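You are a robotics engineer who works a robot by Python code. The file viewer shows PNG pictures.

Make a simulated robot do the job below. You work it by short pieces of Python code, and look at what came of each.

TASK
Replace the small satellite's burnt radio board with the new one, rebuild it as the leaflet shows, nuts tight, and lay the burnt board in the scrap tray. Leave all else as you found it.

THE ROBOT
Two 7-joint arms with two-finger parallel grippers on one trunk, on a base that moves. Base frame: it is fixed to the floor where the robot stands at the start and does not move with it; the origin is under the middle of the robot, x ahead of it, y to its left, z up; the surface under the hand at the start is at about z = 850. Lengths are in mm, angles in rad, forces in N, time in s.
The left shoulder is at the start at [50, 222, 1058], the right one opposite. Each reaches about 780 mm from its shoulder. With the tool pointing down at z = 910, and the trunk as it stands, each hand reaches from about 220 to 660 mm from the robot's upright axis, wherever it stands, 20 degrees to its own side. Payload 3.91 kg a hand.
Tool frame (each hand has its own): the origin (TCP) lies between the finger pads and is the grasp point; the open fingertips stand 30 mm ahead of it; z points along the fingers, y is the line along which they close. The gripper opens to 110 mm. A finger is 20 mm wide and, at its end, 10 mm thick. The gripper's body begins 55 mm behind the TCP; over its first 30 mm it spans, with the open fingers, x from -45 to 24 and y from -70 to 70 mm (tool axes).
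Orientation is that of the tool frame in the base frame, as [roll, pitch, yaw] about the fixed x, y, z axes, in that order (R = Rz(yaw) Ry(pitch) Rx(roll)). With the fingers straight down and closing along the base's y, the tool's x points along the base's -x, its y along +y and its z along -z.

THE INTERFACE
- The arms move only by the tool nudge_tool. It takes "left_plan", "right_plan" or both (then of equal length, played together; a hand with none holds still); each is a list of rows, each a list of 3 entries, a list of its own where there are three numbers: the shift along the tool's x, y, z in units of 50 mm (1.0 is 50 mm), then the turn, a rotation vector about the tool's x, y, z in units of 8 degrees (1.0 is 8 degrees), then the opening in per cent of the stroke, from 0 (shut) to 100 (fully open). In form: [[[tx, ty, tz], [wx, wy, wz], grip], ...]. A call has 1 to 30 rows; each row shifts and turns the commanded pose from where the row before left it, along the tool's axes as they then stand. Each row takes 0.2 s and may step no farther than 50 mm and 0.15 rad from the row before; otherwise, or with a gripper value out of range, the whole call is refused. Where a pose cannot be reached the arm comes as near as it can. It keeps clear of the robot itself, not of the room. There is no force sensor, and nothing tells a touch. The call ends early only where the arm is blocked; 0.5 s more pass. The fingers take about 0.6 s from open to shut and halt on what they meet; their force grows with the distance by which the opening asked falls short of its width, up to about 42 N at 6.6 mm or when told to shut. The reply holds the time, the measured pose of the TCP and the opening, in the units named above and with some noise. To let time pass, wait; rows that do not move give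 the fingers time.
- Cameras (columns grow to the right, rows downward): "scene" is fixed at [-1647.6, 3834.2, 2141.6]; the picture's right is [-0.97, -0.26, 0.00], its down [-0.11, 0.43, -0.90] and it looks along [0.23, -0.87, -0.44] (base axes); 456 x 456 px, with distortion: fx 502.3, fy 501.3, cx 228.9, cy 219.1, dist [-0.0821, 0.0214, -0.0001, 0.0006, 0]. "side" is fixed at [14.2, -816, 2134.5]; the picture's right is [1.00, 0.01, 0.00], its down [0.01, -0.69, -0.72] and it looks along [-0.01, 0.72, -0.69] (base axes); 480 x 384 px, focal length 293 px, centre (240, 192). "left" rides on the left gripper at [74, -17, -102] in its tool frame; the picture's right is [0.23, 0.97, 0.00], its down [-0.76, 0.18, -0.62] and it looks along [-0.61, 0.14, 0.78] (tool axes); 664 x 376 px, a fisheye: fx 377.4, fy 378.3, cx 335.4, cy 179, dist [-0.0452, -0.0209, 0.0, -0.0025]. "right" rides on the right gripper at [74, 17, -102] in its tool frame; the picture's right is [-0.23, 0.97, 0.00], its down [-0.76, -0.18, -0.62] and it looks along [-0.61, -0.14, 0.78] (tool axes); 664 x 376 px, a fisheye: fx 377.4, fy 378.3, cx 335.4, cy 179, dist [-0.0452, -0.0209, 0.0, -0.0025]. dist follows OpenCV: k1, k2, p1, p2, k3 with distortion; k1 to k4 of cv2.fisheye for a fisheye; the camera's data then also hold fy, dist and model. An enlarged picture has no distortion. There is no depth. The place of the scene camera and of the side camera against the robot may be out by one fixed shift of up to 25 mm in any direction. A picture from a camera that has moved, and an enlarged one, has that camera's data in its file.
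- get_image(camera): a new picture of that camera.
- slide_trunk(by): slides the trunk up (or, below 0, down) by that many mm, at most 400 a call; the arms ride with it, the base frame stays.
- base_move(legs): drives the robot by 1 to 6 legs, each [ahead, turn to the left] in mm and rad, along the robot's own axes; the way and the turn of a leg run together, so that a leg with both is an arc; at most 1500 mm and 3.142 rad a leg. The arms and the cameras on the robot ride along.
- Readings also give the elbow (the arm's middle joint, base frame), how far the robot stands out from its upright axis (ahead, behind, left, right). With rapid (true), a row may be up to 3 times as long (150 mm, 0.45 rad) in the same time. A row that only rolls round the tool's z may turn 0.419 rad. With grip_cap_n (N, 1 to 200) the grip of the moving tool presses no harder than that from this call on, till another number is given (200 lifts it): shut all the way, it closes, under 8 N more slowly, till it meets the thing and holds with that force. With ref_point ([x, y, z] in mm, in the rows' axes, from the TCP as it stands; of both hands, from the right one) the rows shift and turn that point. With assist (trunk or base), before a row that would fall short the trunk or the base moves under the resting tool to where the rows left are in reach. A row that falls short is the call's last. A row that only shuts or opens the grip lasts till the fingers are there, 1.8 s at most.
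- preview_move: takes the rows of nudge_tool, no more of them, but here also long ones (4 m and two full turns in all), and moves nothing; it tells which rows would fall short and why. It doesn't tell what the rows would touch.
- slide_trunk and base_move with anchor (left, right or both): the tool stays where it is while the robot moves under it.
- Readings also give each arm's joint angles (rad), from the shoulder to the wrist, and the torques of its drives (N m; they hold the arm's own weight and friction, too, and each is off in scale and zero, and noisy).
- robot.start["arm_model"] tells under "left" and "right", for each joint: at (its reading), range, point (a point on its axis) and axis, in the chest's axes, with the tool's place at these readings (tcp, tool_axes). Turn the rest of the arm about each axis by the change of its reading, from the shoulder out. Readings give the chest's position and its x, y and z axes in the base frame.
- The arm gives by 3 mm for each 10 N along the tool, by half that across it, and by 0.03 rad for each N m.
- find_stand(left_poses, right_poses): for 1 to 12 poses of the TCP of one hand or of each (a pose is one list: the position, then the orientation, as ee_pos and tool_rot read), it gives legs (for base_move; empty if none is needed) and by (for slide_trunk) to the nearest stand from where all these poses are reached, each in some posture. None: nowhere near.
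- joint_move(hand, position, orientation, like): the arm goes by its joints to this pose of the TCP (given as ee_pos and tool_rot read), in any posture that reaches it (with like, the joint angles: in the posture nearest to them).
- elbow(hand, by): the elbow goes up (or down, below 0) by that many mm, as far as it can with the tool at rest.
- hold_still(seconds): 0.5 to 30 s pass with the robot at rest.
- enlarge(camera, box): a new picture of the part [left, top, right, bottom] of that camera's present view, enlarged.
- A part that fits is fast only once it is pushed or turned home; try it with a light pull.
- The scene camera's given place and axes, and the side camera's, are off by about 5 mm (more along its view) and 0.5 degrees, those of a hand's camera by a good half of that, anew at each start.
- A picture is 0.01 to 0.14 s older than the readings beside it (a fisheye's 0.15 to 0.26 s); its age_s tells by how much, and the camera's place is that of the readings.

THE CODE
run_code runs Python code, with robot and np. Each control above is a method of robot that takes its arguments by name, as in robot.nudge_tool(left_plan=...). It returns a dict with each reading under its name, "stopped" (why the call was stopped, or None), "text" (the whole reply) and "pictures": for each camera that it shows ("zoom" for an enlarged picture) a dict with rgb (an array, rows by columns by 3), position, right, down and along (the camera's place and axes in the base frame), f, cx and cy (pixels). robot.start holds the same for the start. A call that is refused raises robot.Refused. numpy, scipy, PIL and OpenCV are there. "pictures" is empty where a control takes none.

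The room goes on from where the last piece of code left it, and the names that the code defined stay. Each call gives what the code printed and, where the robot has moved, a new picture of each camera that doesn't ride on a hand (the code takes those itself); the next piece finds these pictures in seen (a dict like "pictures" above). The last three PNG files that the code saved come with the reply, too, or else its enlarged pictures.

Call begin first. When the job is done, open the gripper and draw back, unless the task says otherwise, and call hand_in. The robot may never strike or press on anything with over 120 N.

Request:
begin()

```text
The code runs in /workdir/runs/start0.
time_s: 0.0
left_ee_pos: [345.1, 448.5, 1115.9]
left_tool_rot: [3.141, 0.001, -3.141]
left_gripper_width: 109.9
left_joint angles: [-0.021, 2.098, 0.346, 1.552, 2.117, -1.857, 0.162]
left_joint torques: [6.37, 10.58, 5.29, -1.92, 0.02, 0.1, 0.02]
left_elbow: [71.5, 477.1, 1211.6]
right_ee_pos: [336.4, 57.5, 1145.6]
right_tool_rot: [3.141, -0.001, 3.14]
right_gripper_width: 109.9
right_joint angles: [2.061, -0.016, -1.19, 1.325, -1.14, 2.011, -1.607]
right_joint torques: [11.57, 2.83, 4.5, -1.44, 0.04, 0.05, -0.01]
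right_elbow: [308.3, -201.4, 1207.5]
trunk travel left (down, up): [-300.0, 182.0]
robot x, y, heading: [-1.8, -0.4, -0.002]
stands out: [390.0, 293.0, 541.0, 293.0]
chest position: [0.8, 0.5, 1057.9]
chest axes: [[1.0, 0.0, 0.0], [0.0, 1.0, 0.0], [0.0, 0.0, 1.0]]
at 0 s; pictures: scene, side
```

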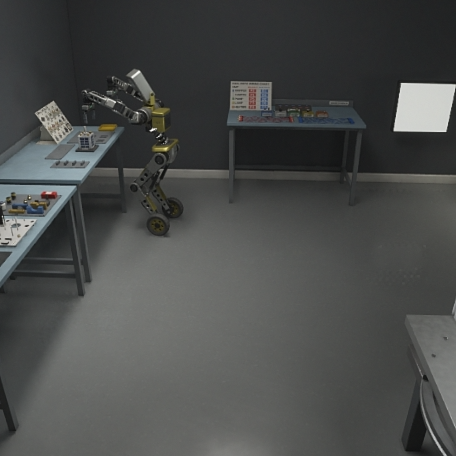

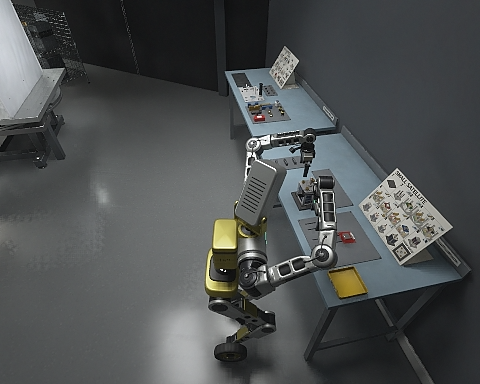

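```python
from PIL import Image
import os
print(robot.start.keys())
print(robot.start['arm_model'])
def save(p,name):
    Image.fromarray(np.asarray(p['rgb']).astype(np.uint8)).save(name)
r=robot.get_image(camera='left'); save(r['pictures']['left'],'l.png'); print({k:v for k,v in r['pictures']['left'].items() if k!='rgb'})
r=robot.get_image(camera='right'); save(r['pictures']['right'],'r.png'); print(r['text'])
r=robot.enlarge(camera='side',box=[350,160,470,280]); save(r['pictures']['zoom'],'z.png'); print(r['pictures']['zoom']['rgb'].shape)
```

```text
dict_keys(['stopped', 'text', 'time_s', 'left_ee_pos', 'left_tool_rot', 'left_gripper_width', 'left_joint angles', 'left_joint torques', 'left_elbow', 'right_ee_pos', 'right_tool_rot', 'right_gripper_width', 'right_joint angles', 'right_joint torques', 'right_elbow', 'trunk travel left (down, up)', 'robot x, y, heading', 'stands out', 'chest position', 'chest axes', 'pictures', 'arm_model'])
{'left': {'at': [-0.02112, 2.09841, 0.34645, 1.55125, 2.11743, -1.85738, 0.16197], 'range': [[-1.15192, 2.96706], [-0.40143, 2.56563], [-2.56563, 2.56563], [0.03491, 2.51327], [-2.86234, 2.86234], [-2.00713, 2.00713], [-3.00197, 3.00197]], 'point': [[50.0, 157.8, 0.0], [50.0, 222.2, 0.0], [51.0, 299.4, 44.9], [72.1, 476.0, 155.3], [159.2, 479.1, 191.3], [344.6, 448.9, 246.7], [344.6, 448.9, 191.7]], 'axis': [[0.0, -1.0, 0.0], [0.9998, 0.0, -0.0212], [-0.0107, -0.864, -0.5033], [0.3222, 0.4735, -0.8197], [-0.9466, 0.1541, -0.2831], [-0.1608, -0.987, 0.0007], [-0.0003, 0.0007, 1.0]], 'slides': [False, False, False, False, False, False, False], 'tcp': [344.6, 448.8, 56.7], 'tool_axes': [[-1.0, -0.0005, -0.0003], [-0.0005, 1.0, -0.0007], [0.0003, -0.0007, -1.0]]}, 'right': {'at': [2.06071, -0.01536, -1.19101, 1.32453, -1.13935, 2.00992,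 -1.60815], 'range': [[-1.15192, 2.96706], [-0.40143, 2.56563], [-2.56563, 2.56563], [0.03491, 2.51327], [-2.86234, 2.86234], [-2.00713, 2.00713], [-3.00197, 3.00197]], 'point': [[50.0, -157.8, 0.0], [50.0, -222.2, 0.0], [128.8, -220.9, 42.0], [308.8, -199.1, 146.4], [329.9, -120.0, 193.2], [336.5, 57.1, 276.5], [336.5, 57.2, 221.5]], 'axis': [[0.0, -1.0, 0.0], [0.4706, 0.0, -0.8824], [0.8823, 0.0154, 0.4705], [-0.432, -0.3706, 0.8222], [0.0336, 0.9044, 0.4254], [-0.9993, 0.037, 0.0002], [-0.0002, 0.0002, -1.0]], 'slides': [False, False, False, False, False, False, False], 'tcp': [336.5, 57.2, 86.5], 'tool_axes': [[-1.0, -0.0003, 0.0002], [-0.0003, 1.0, 0.0002], [-0.0002, 0.0002, -1.0]]}}
{'position': array([ 271.1,  433.4, 1218. ]), 'right': array([-2.284e-01,  9.735e-01, -2.000e-04]), 'down': array([0.7612, 0.1788, 0.6234]), 'along': array([ 0.6069,  0.1422, -0.7819]), 'f': 377.4, 'cx': 335.4, 'cy': 179.0, 'fy': 378.3, 'dist': array([-0.0452, -0.0209,  0.    , -0.0025]), 'model': 'fisheye', 'age_s': 0.185}
taken
(384, 480, 3)
at 0 s; pictures: l.png, r.png, z.png
```

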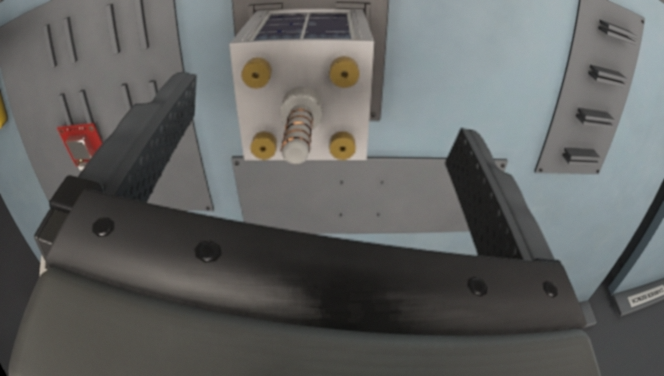

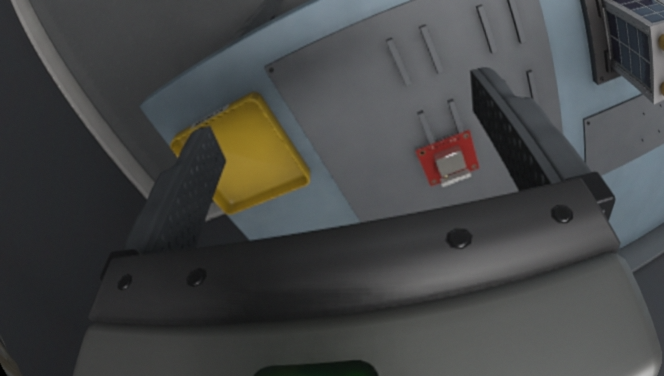

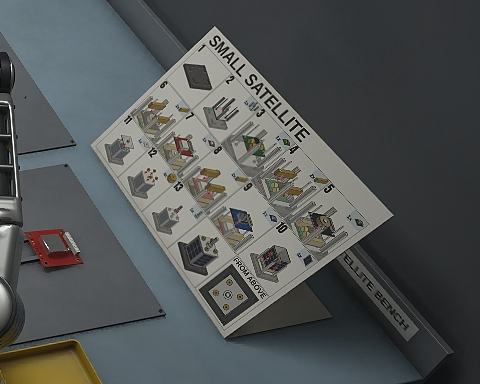

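```python
import cv2, time, json
from scipy.spatial.transform import Rotation as Ro
def up(p,name,s=2,rot=0):
    im=Image.fromarray(np.asarray(p['rgb']).astype(np.uint8))
    if rot: im=im.rotate(rot,expand=True)
    im=im.resize((int(im.width*s),int(im.height*s)),Image.LANCZOS); im.save(name)
r=robot.enlarge(camera='side',box=[370,170,440,226]); up(r['pictures']['zoom'],'z1.png',2)
r=robot.enlarge(camera='side',box=[365,215,440,275]); up(r['pictures']['zoom'],'z2.png',2)
r=robot.enlarge(camera='side',box=[250,140,400,310]); up(r['pictures']['zoom'],'z3.png',2)
print({k:v for k,v in r['pictures']['zoom'].items() if k!='rgb'})
```

```text
{'position': array([  14.2, -816. , 2134.5]), 'right': array([1.    , 0.0082, 0.    ]), 'down': array([ 0.0056, -0.6909, -0.7229]), 'along': array([-0.0059,  0.7229, -0.6909]), 'f': 662.3, 'cx': 48.0, 'cy': 117.5, 'age_s': 0.037}
at 0 s; pictures: z1.png, z2.png, z3.png
```

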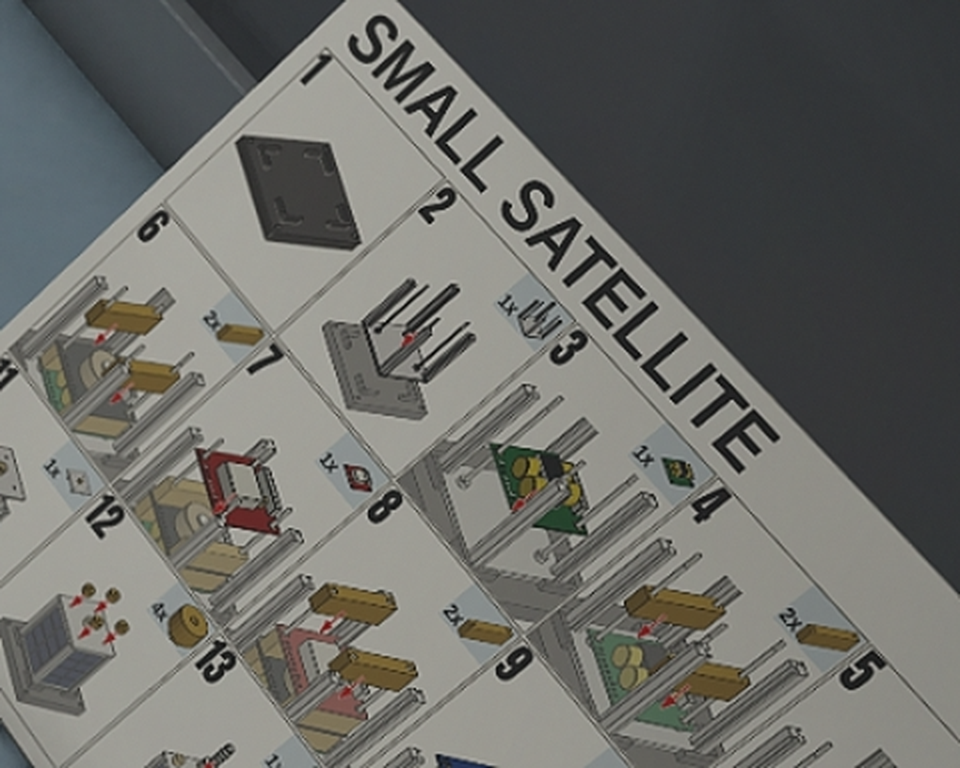

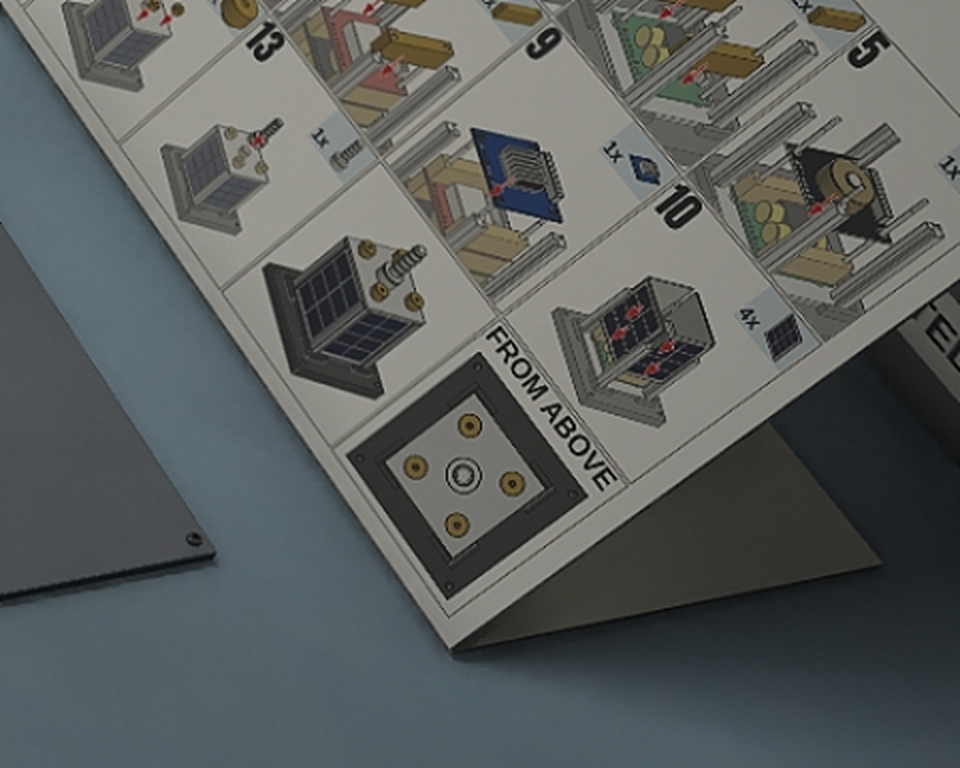

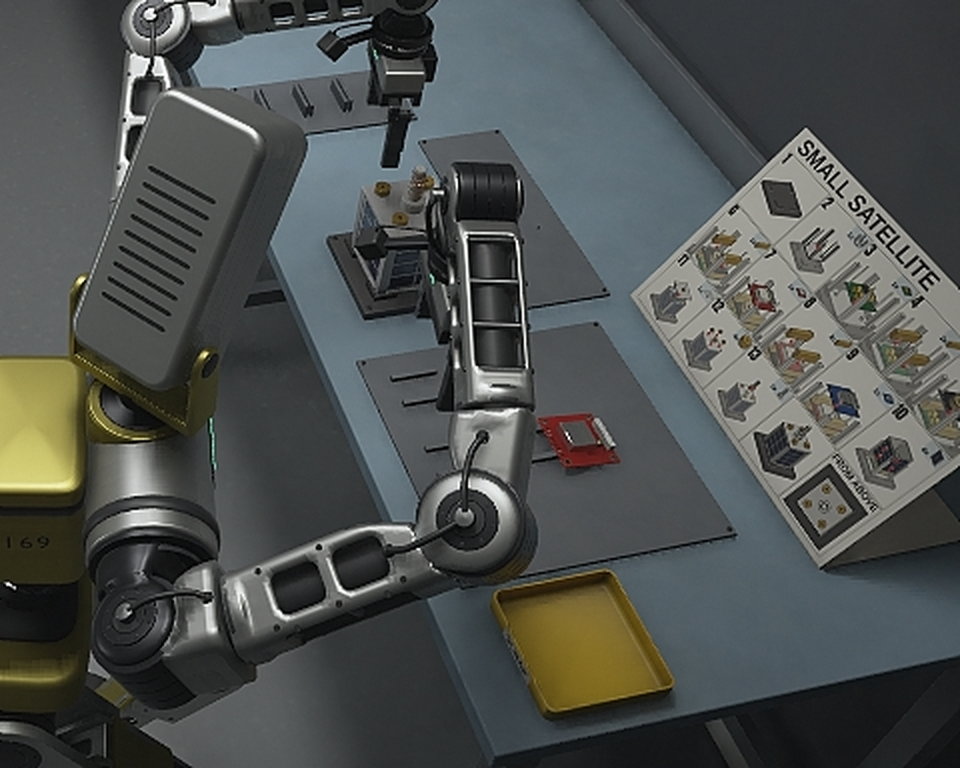

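```python
S={'last':robot.start}
def upd(r):
    if 'left_ee_pos' in r: S['last']=r
    return r
def RM(rpy): return Ro.from_euler('xyz',rpy).as_matrix()
def pose(h,r=None):
    r=r or S['last']; return np.array(r[h+'_ee_pos'],float), RM(r[h+'_tool_rot'])
def ray(p,u,v):
    if p.get('model')=='fisheye':
        K=np.array([[p['f'],0,p['cx']],[0,p['fy'],p['cy']],[0,0,1]])
        x,y=cv2.fisheye.undistortPoints(np.array([[[u,v]]],float),K,np.array(p['dist'],float))[0,0]
    else:
        x=(u-p['cx'])/p['f']; y=(v-p['cy'])/p.get('fy',p['f'])
    d=x*np.array(p['right'])+y*np.array(p['down'])+np.array(p['along']); return d/np.linalg.norm(d)
def onz(p,u,v,z):
    d=ray(p,u,v); o=np.array(p['position']); return o+d*(z-o[2])/d[2]
def proj(p,P):
    P=np.atleast_2d(np.array(P,float)); d=P-np.array(p['position'])
    x=d@np.array(p['right']); y=d@np.array(p['down']); z=d@np.array(p['along'])
    if p.get('model')=='fisheye':
        rr=np.hypot(x,y)+1e-12; th=np.arctan2(rr,z); k=p['dist']
        td=th*(1+k[0]*th**2+k[1]*th**4+k[2]*th**6+k[3]*th**8)
        return np.c_[p['f']*td*x/rr+p['cx'],p['fy']*td*y/rr+p['cy']]
    return np.c_[p['f']*x/z+p['cx'],p.get('fy',p['f'])*y/z+p['cy']]
def tri(obs):
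    A=np.zeros((3,3));b=np.zeros(3)
    for p,u,v in obs:
        d=ray(p,u,v);M=np.eye(3)-np.outer(d,d);A+=M;b+=M@np.array(p['position'])
    X=np.linalg.solve(A,b)
    return X,[np.round(proj(p,X)[0]-[u,v],1) for p,u,v in obs]
zs=[]
for bx in ([355,160,435,224],[400,170,480,234],[355,210,435,274],[400,205,480,269]):
    zs.append(robot.enlarge(camera='side',box=bx)['pictures']['zoom'])
z0=robot.enlarge(camera='side',box=[350,160,470,280])['pictures']['zoom']
# corners in the first enlargement
cs=np.array([[215,25],[394,215],[224,339],[91,146]],float)
W,H=1500,1100
Hm=cv2.getPerspectiveTransform(np.float32([[0,0],[W,0],[W,H],[0,H]]),np.float32(cs))
g=np.stack(np.meshgrid(np.arange(W),np.arange(H)),-1).reshape(-1,1,2).astype(np.float32)
q=cv2.perspectiveTransform(g,Hm).reshape(H,W,2)
nx=(q[...,0]-z0['cx'])/z0['f']; ny=(q[...,1]-z0['cy'])/z0['f']
acc=np.zeros((H,W,3));wt=np.zeros((H,W,1))
for z in zs:
    mx=(nx*z['f']+z['cx']).astype(np.float32);my=(ny*z['f']+z['cy']).astype(np.float32)
    im=cv2.remap(z['rgb'].astype(np.float32),mx,my,cv2.INTER_CUBIC)
    m=((mx>2)&(mx<z['rgb'].shape[1]-3)&(my>2)&(my<z['rgb'].shape[0]-3))[...,None]
    acc+=im*m;wt+=m
Image.fromarray(np.clip(acc/np.maximum(wt,1)*1.4,0,255).astype(np.uint8)).save('leaf.png')
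print(onz(z0,224,339,850),onz(z0,91,146,850))
```

```text
[810.30314549  -2.27569035 850.        ] [720.3419462  414.63205474 850.        ]
at 0 s; pictures: leaf.png
```

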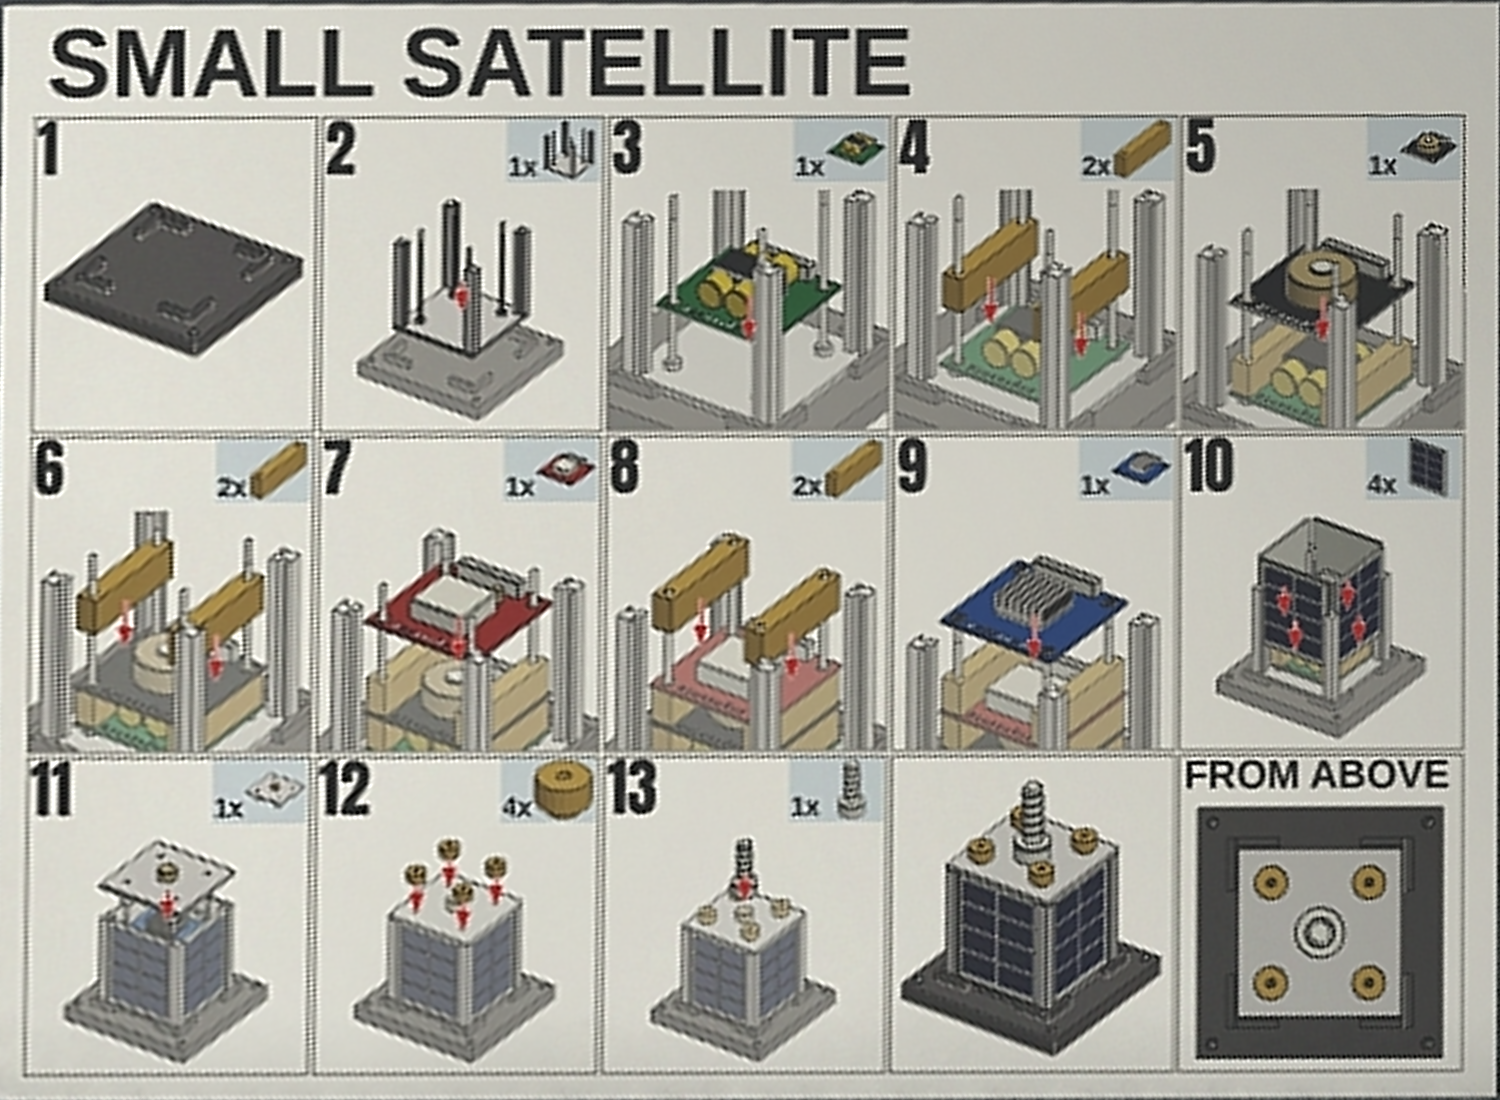

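```python
def zoom(cam,box,name=None,s=1.5,rot=180):
    p=robot.enlarge(camera=cam,box=[int(round(b)) for b in box])['pictures']['zoom']
    if name: up(p,name,s,rot)
    return p
p=zoom('left',[200,0,420,180],'z1.png',2,0); print(p['rgb'].shape,{k:v for k,v in p.items() if k!='rgb'})
p=zoom('left',[220,120,520,260],'z2.png',2,0); print(p['rgb'].shape)
p=zoom('left',[500,0,664,190],'z3.png',2,0); print(p['rgb'].shape,{k:v for k,v in p.items() if k!='rgb'})
```

```text
(664, 664, 3) {'position': array([ 271.1,  433.4, 1218. ]), 'right': array([-2.284e-01,  9.735e-01, -2.000e-04]), 'down': array([0.7612, 0.1788, 0.6234]), 'along': array([ 0.6069,  0.1422, -0.7819]), 'f': 991.5, 'cx': 414.4, 'cy': 604.0, 'age_s': 0.185}
(664, 664, 3)
(664, 664, 3) {'position': array([ 271.1,  433.4, 1218. ]), 'right': array([-2.284e-01,  9.735e-01, -2.000e-04]), 'down': array([0.7612, 0.1788, 0.6234]), 'along': array([ 0.6069,  0.1422, -0.7819]), 'f': 555.8, 'cx': -262.2, 'cy': 571.2, 'age_s': 0.185}
at 0 s; pictures: z1.png, z2.png, z3.png
```

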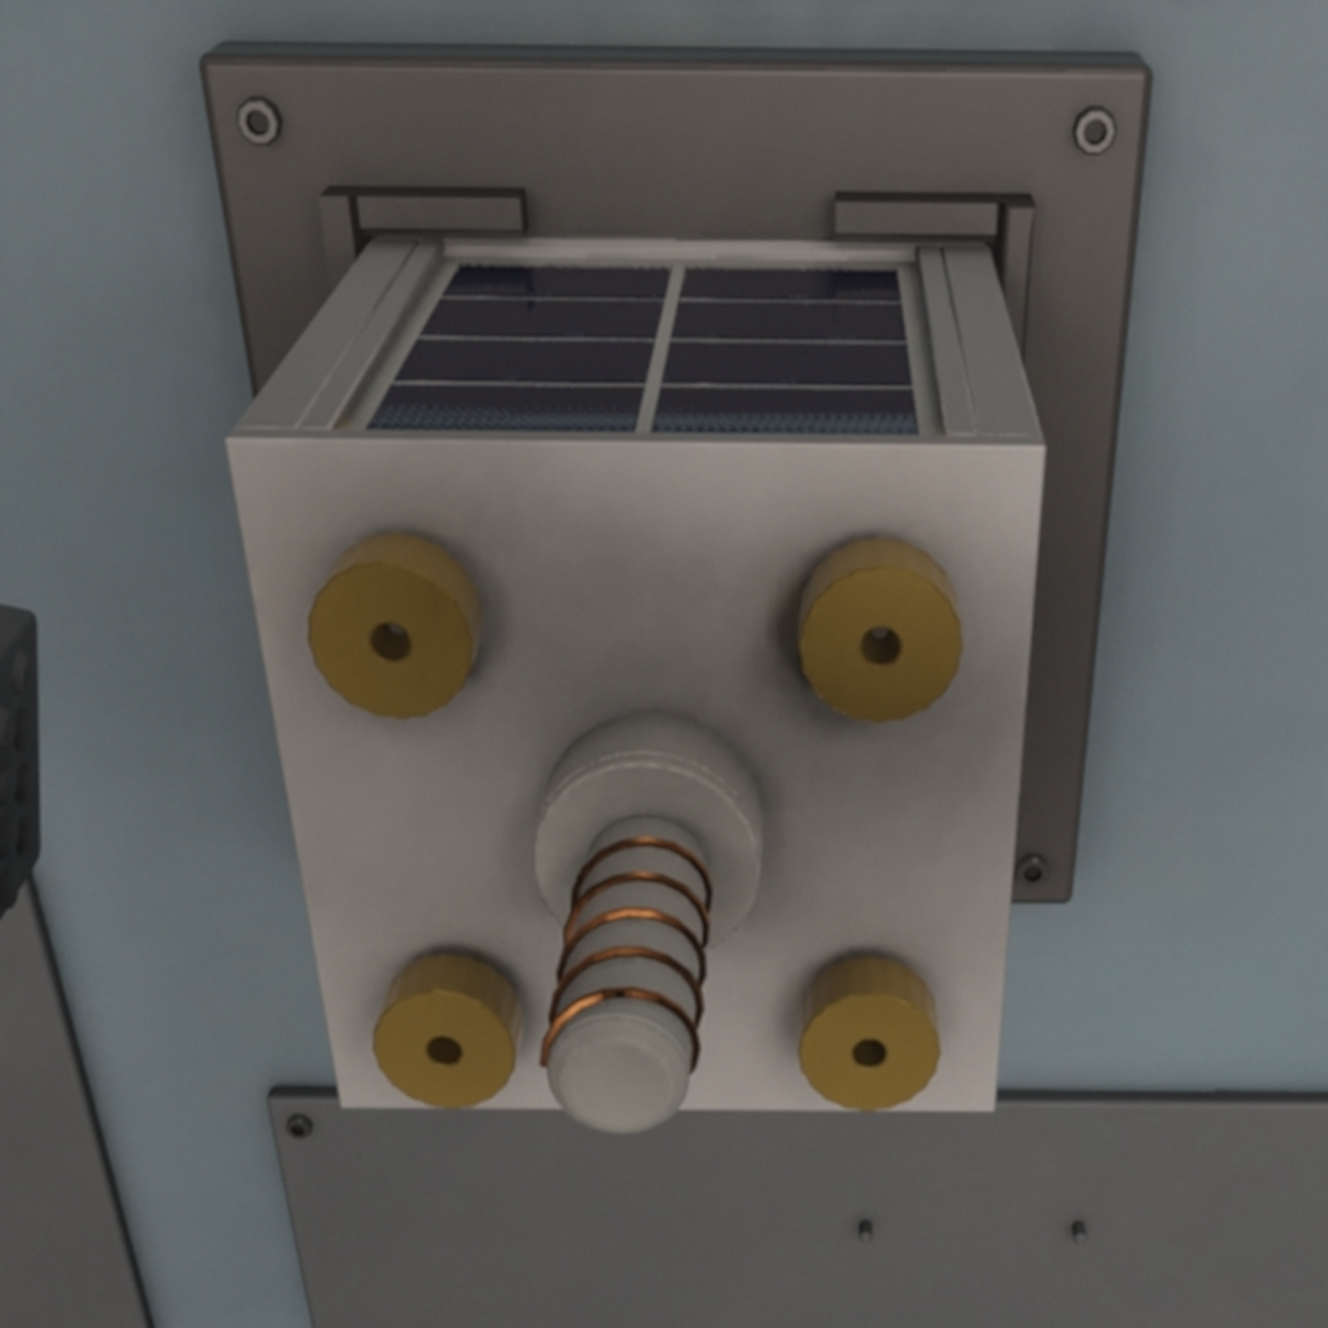

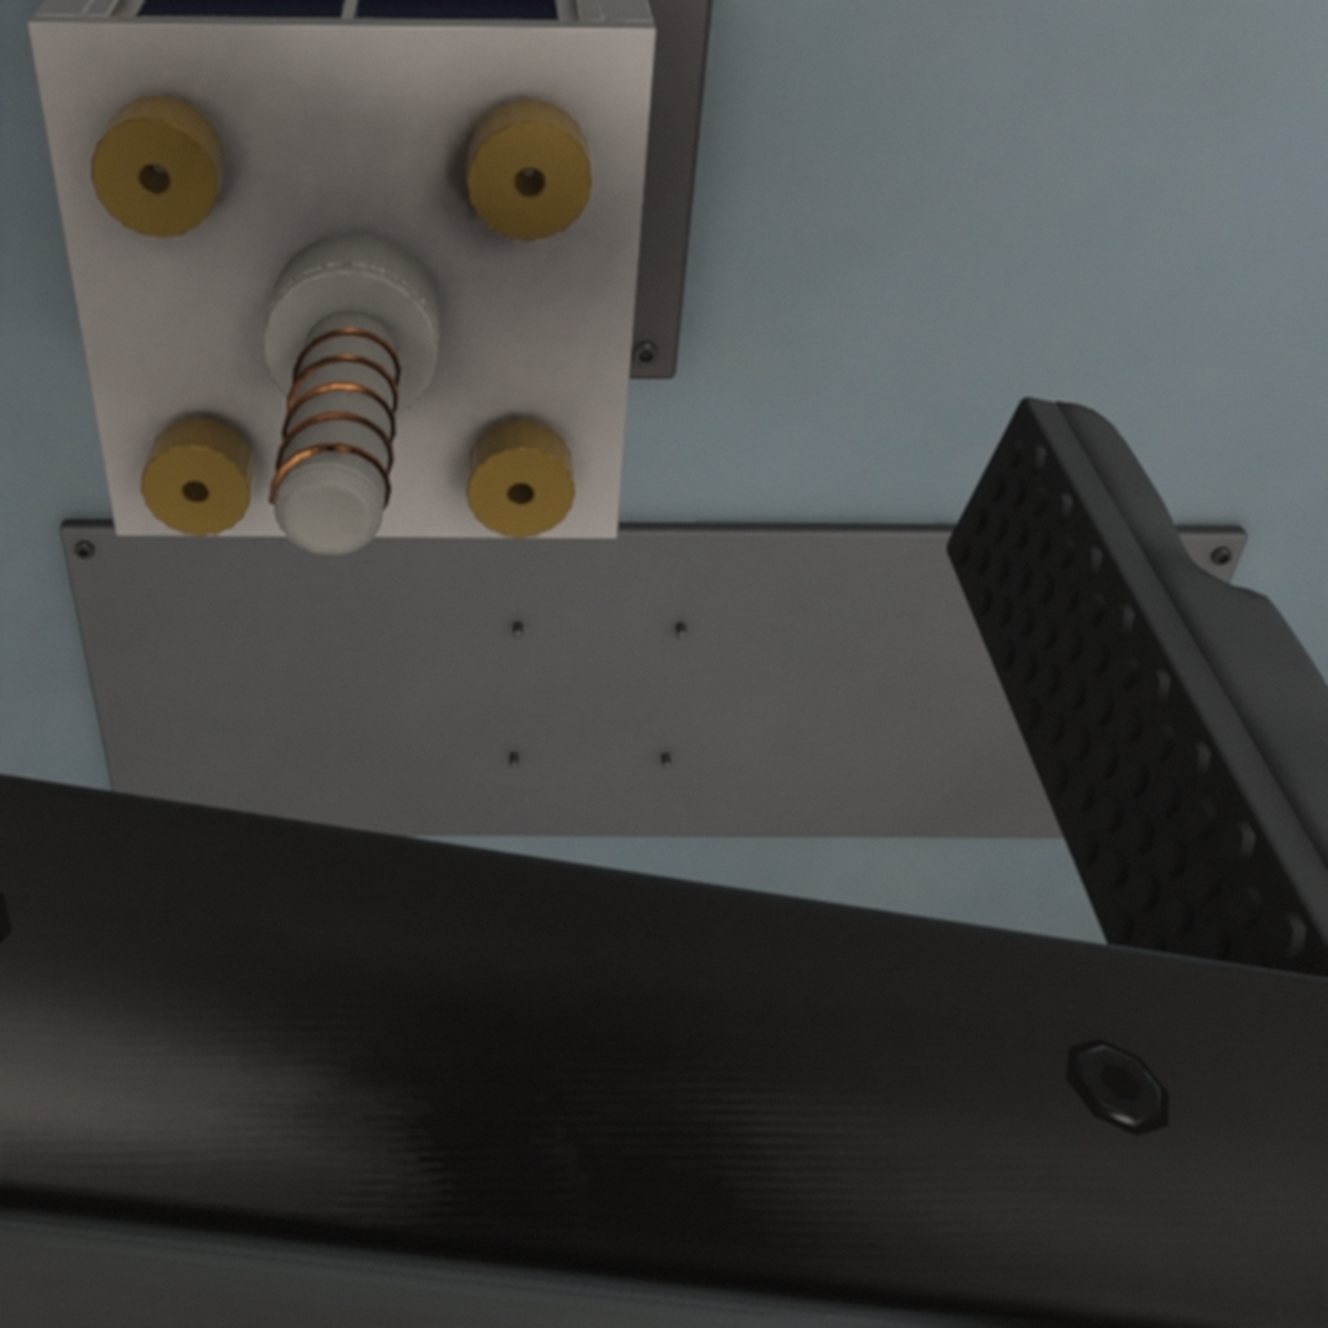

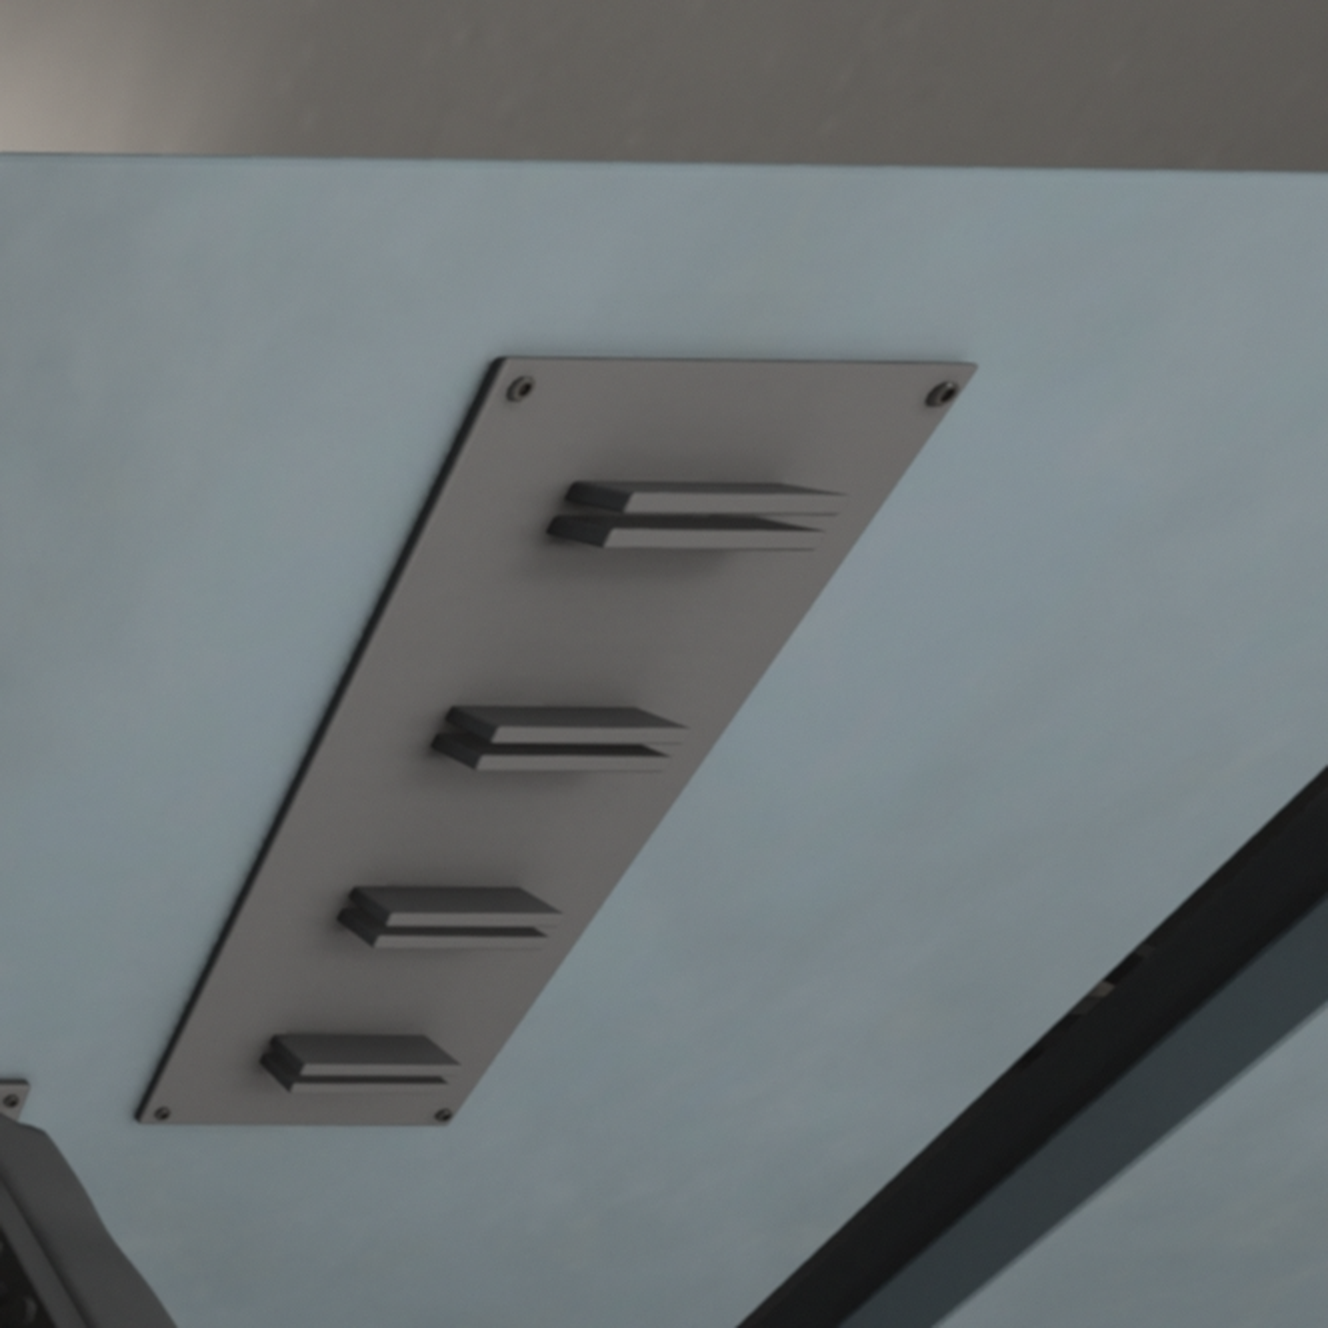

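```python
CMD={h:list(pose(h,robot.start)) for h in ('left','right')}
GR={'left':100.,'right':100.}
def Rz(a): return Ro.from_euler('z',a).as_matrix()
R0=np.diag([-1.,1,-1])
def Rd(deg,tilt=0):  # fingers down, yaw deg about base z; tilt about tool y
    return Rz(np.radians(deg))@R0@Ro.from_euler('y',np.radians(tilt)).as_matrix()
def rows_to(p0,Ra,p1,Rb,g,step=40,rstep=0.12,nmin=1,g0=None):
    rv=Ro.from_matrix(Ra.T@Rb).as_rotvec(); d=p1-p0
    roll=np.linalg.norm(rv[:2])<1e-6 and np.linalg.norm(d)<1e-6
    n=int(max(nmin,np.ceil(np.linalg.norm(d)/step),np.ceil(np.linalg.norm(rv)/rstep)))
    rows=[];Rc=Ra.copy()
    for i in range(n):
        t=Rc.T@(d/n)
        rows.append([(t/50).tolist(),(rv/n/np.radians(8)).tolist(),float(g)])
        Rc=Rc@Ro.from_rotvec(rv/n).as_matrix()
    return rows
def send(h,rows,**kw):
    r=None
    for i in range(0,len(rows),30):
        r=upd(robot.nudge_tool(**{h+'_plan':rows[i:i+30]},**kw))
        if r['stopped']: print('STOPPED',r['stopped'],r['text'][:600]); break
    return r
def err(h):
    p,R=pose(h); return np.round(p-CMD[h][0],2), np.round(np.degrees(Ro.from_matrix(R@CMD[h][1].T).as_rotvec()),2)
def mv(h,p=None,R=None,g=None,step=40,rstep=0.12,nmin=1,**kw):
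    p0,Ra=CMD[h]; p=p0 if p is None else np.array(p,float); R=Ra if R is None else R
    if g is not None: GR[h]=g
    r=send(h,rows_to(p0,Ra,p,R,GR[h],step,rstep,nmin),**kw)
    CMD[h]=[p.copy(),R.copy()]
    if r['stopped']: CMD[h]=list(pose(h))
    return r
p0=zoom('left',[200,0,420,180]); A0=p0
r=mv('left',CMD['left'][0]+[0,0,40]); print(r['text']); print(err('left'))
for i in range(5):
    r=mv('left'); print(r['time_s'],err('left'),r['trunk travel left (down, up)'])
```

```text
time_s: 0.7
left_ee_pos: [343.0, 449.2, 1155.6]
left_tool_rot: [-3.14, 0.001, -3.141]
left_gripper_width: 109.9
left_joint angles: [-0.009, 2.258, 0.269, 1.422, 2.248, -1.862, 0.054]
left_joint torques: [5.98, 9.49, 4.98, -2.13, -0.07, 0.11, 0.08]
left_elbow: [72.9, 452.1, 1251.3]
right_ee_pos: [336.5, 57.7, 1145.4]
right_tool_rot: [3.141, -0.001, 3.14]
right_gripper_width: 109.9
right_joint angles: [2.061, -0.016, -1.19, 1.323, -1.14, 2.011, -1.609]
right_joint torques: [11.84, 2.88, 4.51, -2.24, 0.07, 0.12, -0.04]
right_elbow: [308.3, -201.4, 1207.5]
left joints allow a turn about the tool's z of: [3.142, -3.142]
trunk travel left (down, up): [-300.0, 182.0]
robot x, y, heading: [-1.8, -0.4, -0.002]
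stands out: [389.0, 293.0, 520.0, 293.0]
chest position: [0.2, -1.2, 1057.7]
chest axes: [[1.0, 0.0, -0.0001], [0.0, 1.0, -0.0004], [0.0001, 0.0004, 1.0]]
(array([-2.1,  0.7, -0.3]), array([-0.13, -0.  , -0.  ]))
1.0 (array([-0.2, -1. , -1.2]), array([-0.13, -0.  , -0.  ])) [-300.0, 182.0]
1.3 (array([-0.2, -1. , -1.3]), array([0., 0., 0.])) [-300.0, 182.0]
1.6 (array([-0.2, -0.9, -1.4]), array([0., 0., 0.])) [-300.0, 182.0]
1.9 (array([-0.2, -0.9, -1.4]), array([0., 0., 0.])) [-300.0, 182.0]
2.2 (array([-0.2, -0.9, -1.4]), array([0., 0., 0.])) [-300.0, 182.0]
at 2 s; pictures: scene, side, 016_zoom.png
```

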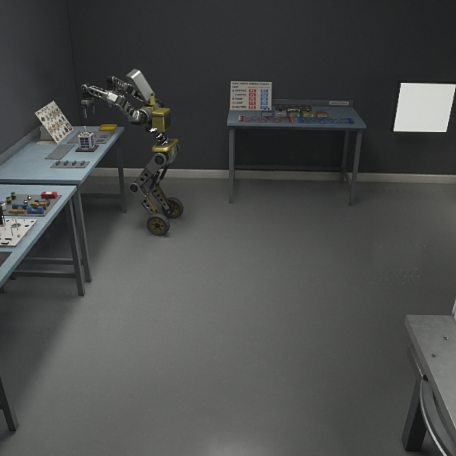

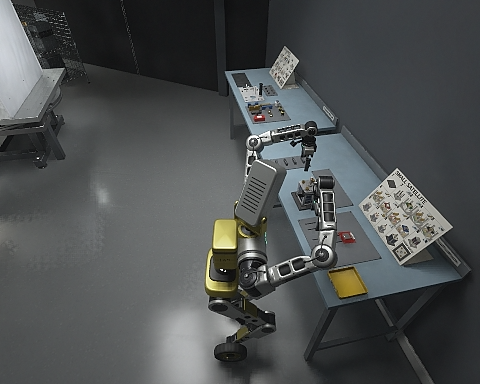

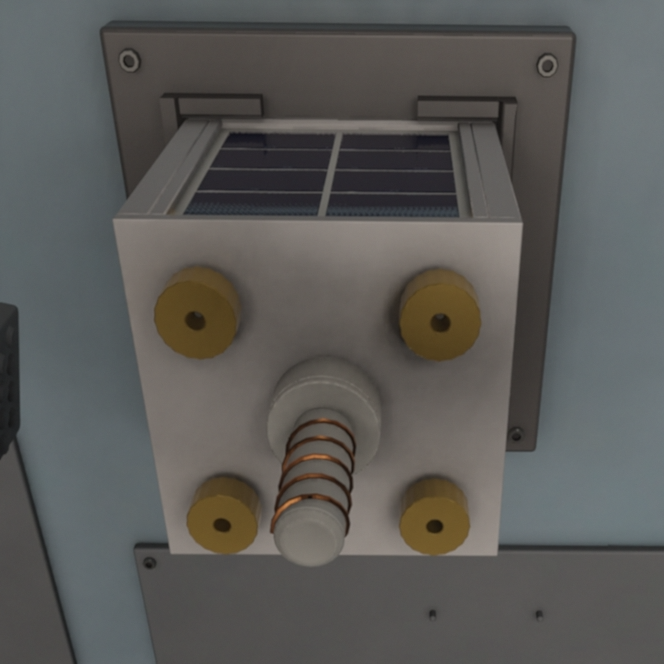

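```python
def hold(h,n=2): 
    return send(h,[[[0,0,0],[0,0,0],float(GR[h])]]*n)
def campose(h):
    p,R=pose(h); sg=-1 if h=='left' else 1
    return p,R
LAST={}
def img(cam):
    p=robot.get_image(camera=cam)['pictures'][cam]; LAST[cam]=p; return p
def look(cam,P,rad,name=None,s=1.5,rot=0,full=None):
    f=full or img(cam); P=np.array(P,float)
    uv=proj(f,P)[0]; d=np.linalg.norm(P-f['position']); w=f['f']*rad/d
    H,W=f['rgb'].shape[:2]
    b=[max(0,uv[0]-w),max(0,uv[1]-w),min(W,uv[0]+w),min(H,uv[1]+w)]
    return zoom(cam,b,name,s,rot)
def ortho(p,c,size,res=0.25,yaw=13.0,z=None):
    # top view: up = bench +x (away from robot), left = bench +y
    a=np.radians(yaw); ex=np.array([np.cos(a),np.sin(a),0]); ey=np.array([-np.sin(a),np.cos(a),0])
    sx,sy=(size,size) if np.isscalar(size) else size
    H=int(sx/res);W=int(sy/res)
    uu,vv=np.meshgrid(np.arange(W),np.arange(H))
    P=np.array(c,float)+(H/2-vv.ravel())[:,None]*res*ex+(W/2-uu.ravel())[:,None]*res*ey
    q=proj(p,P).reshape(H,W,2).astype(np.float32)
    return cv2.remap(np.asarray(p['rgb']).astype(np.uint8),q[...,0],q[...,1],cv2.INTER_CUBIC)
mv('left',[300,400,1130]); hold('left')
A1=look('left',[390,440,980],90,'z1.png',1.5)
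mv('left',[380,500,1130]); hold('left')
A2=look('left',[390,440,980],90,'z2.png',1.5)
f=img('left'); up(f,'l.png',1.5)
print(err('left'))
```

```text
(array([-0.3,  0.1, -2.4]), array([0., 0., 0.]))
at 5 s; pictures: scene, side, z1.png, z2.png, l.png
```

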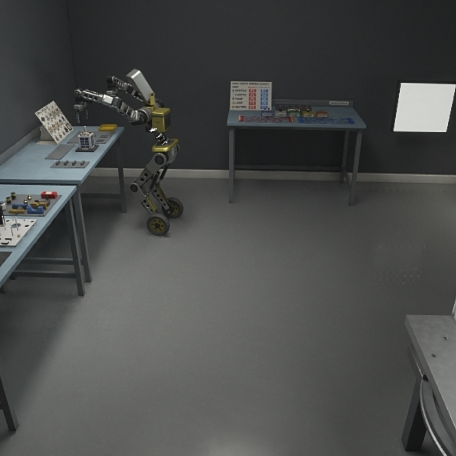

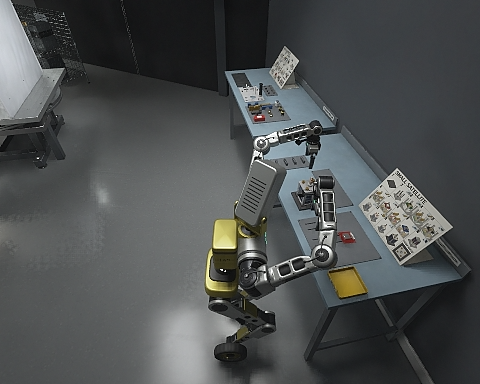

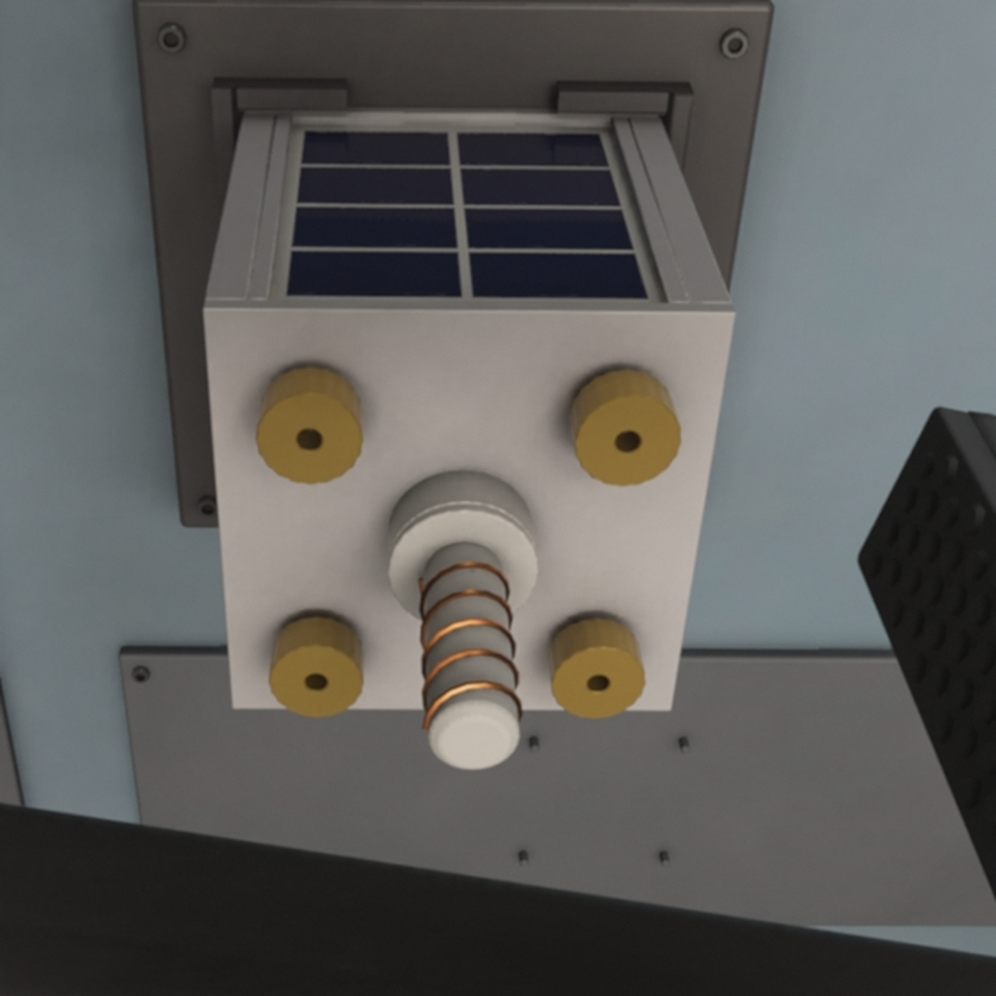

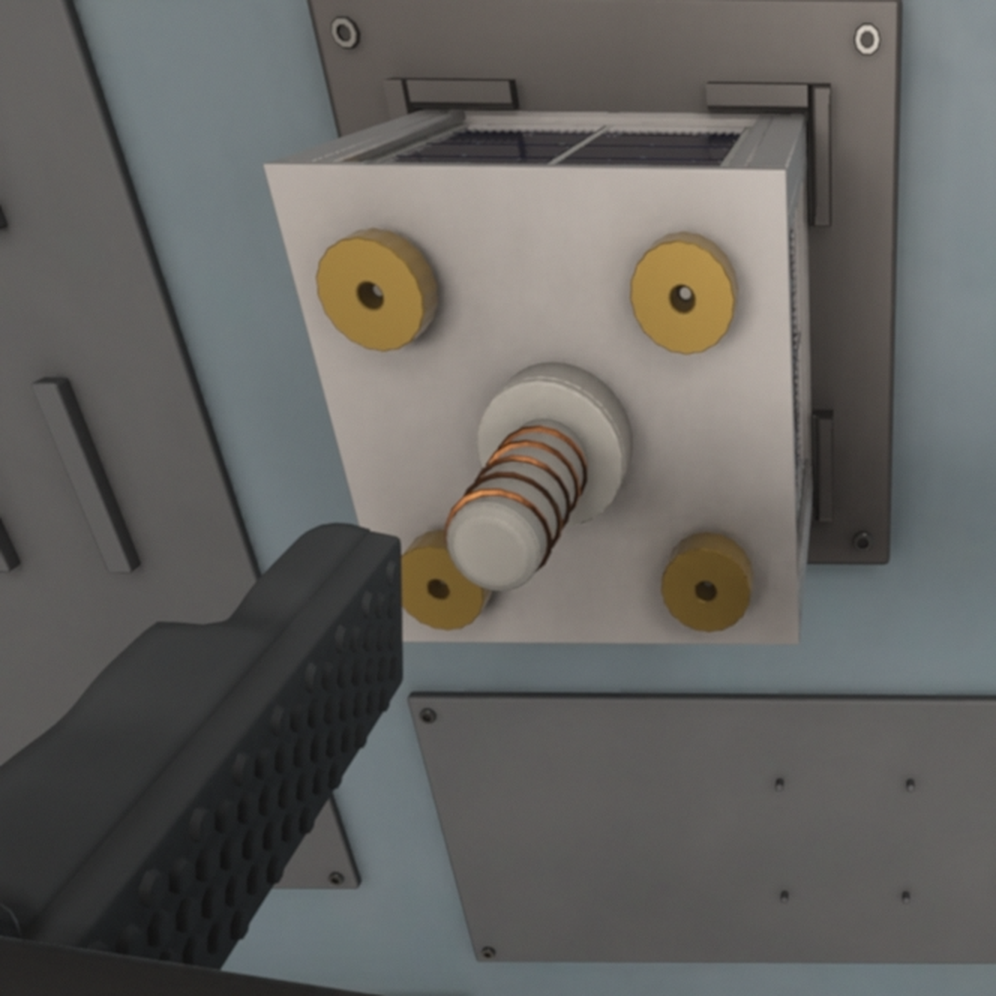

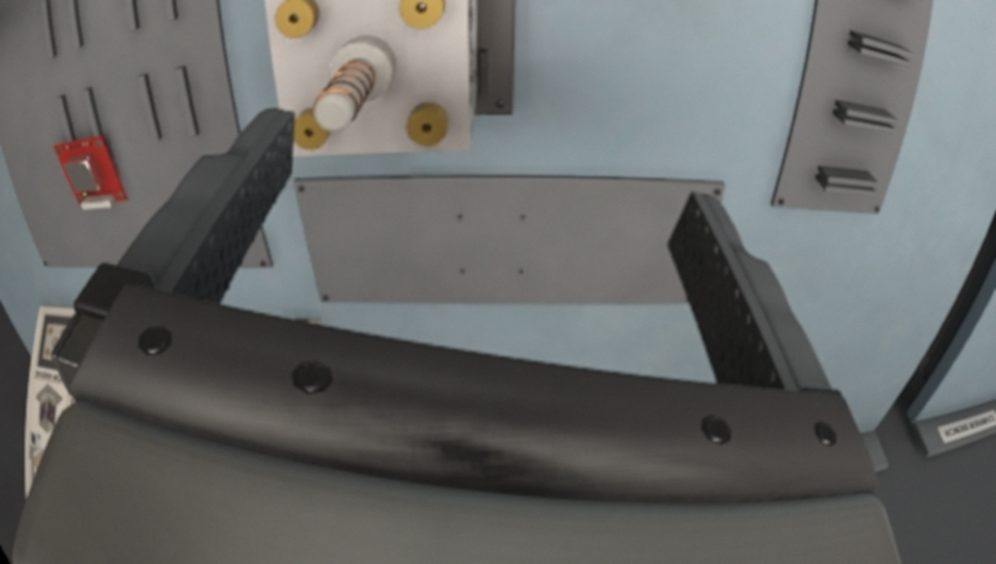

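```python
F={'nRn':[(195,320),(309,439),(370,295)],'nLn':[(440,322),(628,441),(682,298)],'nRf':[(222,525),(316,681),(438,589)],'nLf':[(434,526),(598,682),(705,590)],
'cRn':[(114,219),(204,308),(265,165)],'cLn':[(522,223),(734,312),(786,169)],'cRf':[(170,554),(232,708),None],'cLf':[(497,555),(671,710),(798,642)],
'ant':[(310,538),(474,738),(492,548)],'sRn':[(129,61),(171,38),(345,32)],'sLn':[(547,65),(735,44),(867,39)],'sLf':[(516,435),None,(862,541)],'mat':[(149,563),(141,674),(428,715)],
'pRn':[(432,614),(533,743),(779,785)],'pLn':[(539,615),(684,744),(910,785)],'pRf':[None,(523,857),(784,896)],'pLf':[None,(664,857),(906,896)]}
X={}
for k,v in F.items():
    obs=[(p,(q[0]+.5)/s-.5,(q[1]+.5)/s-.5) for p,q,s in zip((A0,A1,A2),v,(1,1.5,1.5)) if q]
    X[k],e=tri(obs); print(k,np.round(X[k],1),np.array(e).tolist())
for a,b in (('nRn','nLn'),('nRn','nRf'),('nLn','nLf'),('cRn','cLn'),('cLn','cLf'),('sRn','sLn'),('pRn','pLn'),('pRn','pRf')):
    d=X[b]-X[a]; print(a,b,np.linalg.norm(d).round(2),np.degrees(np.arctan2(d[1],d[0])).round(2))
zz=robot.enlarge(camera='side',box=[255,130,415,310])['pictures']['zoom']
Image.fromarray(ortho(zz,[500,350,850],(800,1400),1.0,0)).save('o.png')
```

```text
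nRn [377.8 402.8 984.4] [[-1.5, -0.9], [0.0, 0.9], [1.2, -0.2]]
nLn [364.7 461.3 984.2] [[-1.7, -0.8], [0.0, 1.1], [1.4, -0.4]]
nRf [436.5 415.8 984.5] [[-1.5, -1.7], [0.0, 1.6], [1.3, -0.0]]
nLf [423.1 474.2 984.4] [[-1.7, -1.7], [0.1, 1.6], [1.3, -0.1]]
cRn [363.1 379.2 969.9] [[-1.7, -1.1], [0.0, 1.0], [1.4, -0.1]]
cLn [341.3 476.4 969.6] [[-2.0, -1.4], [0.7, 0.8], [1.0, 0.4]]
cRf [463.9 400.6 966.6] [[0.6, -0.9], [-0.5, 0.7]]
cLf [437.5 497.7 971.7] [[-2.0, -1.6], [0.5, 1.4], [1.2, 0.0]]
ant [ 400.1  439.  1034.7] [[-2.7, -1.2], [0.7, 1.3], [1.7, -0.2]]
sRn [351.2 359.  864.9] [[-0.8, -1.5], [-0.2, 1.0], [0.8, 0.2]]
sLn [322.3 488.2 864.7] [[-1.4, -0.5], [-0.2, 0.8], [1.2, -0.5]]
sLf [448.3 515.6 871.9] [[-0.8, 0.6], [0.6, -0.5]]
mat [554.8 376.8 857. ] [[-0.7, -1.6], [0.1, 1.1], [0.5, 0.3]]
pRn [556.1 508.  855.8] [[-1.4, -0.5], [0.0, 1.0], [1.1, -0.5]]
pLn [544.2 556.8 856.9] [[-1.5, -0.8], [0.1, 1.1], [1.1, -0.3]]
pRf [609.1 519.5 856.5] [[-0.5, 0.6], [0.5, -0.5]]
pLf [598.4 568.7 855.7] [[-0.4, 0.5], [0.4, -0.4]]
nRn nLn 60.03 102.62
nRn nRf 60.07 12.55
nLn nLf 59.82 12.44
cRn cLn 99.66 102.64
cLn cLf 98.47 12.47
sRn sLn 132.39 102.59
pRn pLn 50.24 103.75
pRn pRf 54.19 12.22
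at 5 s; pictures: o.png
```

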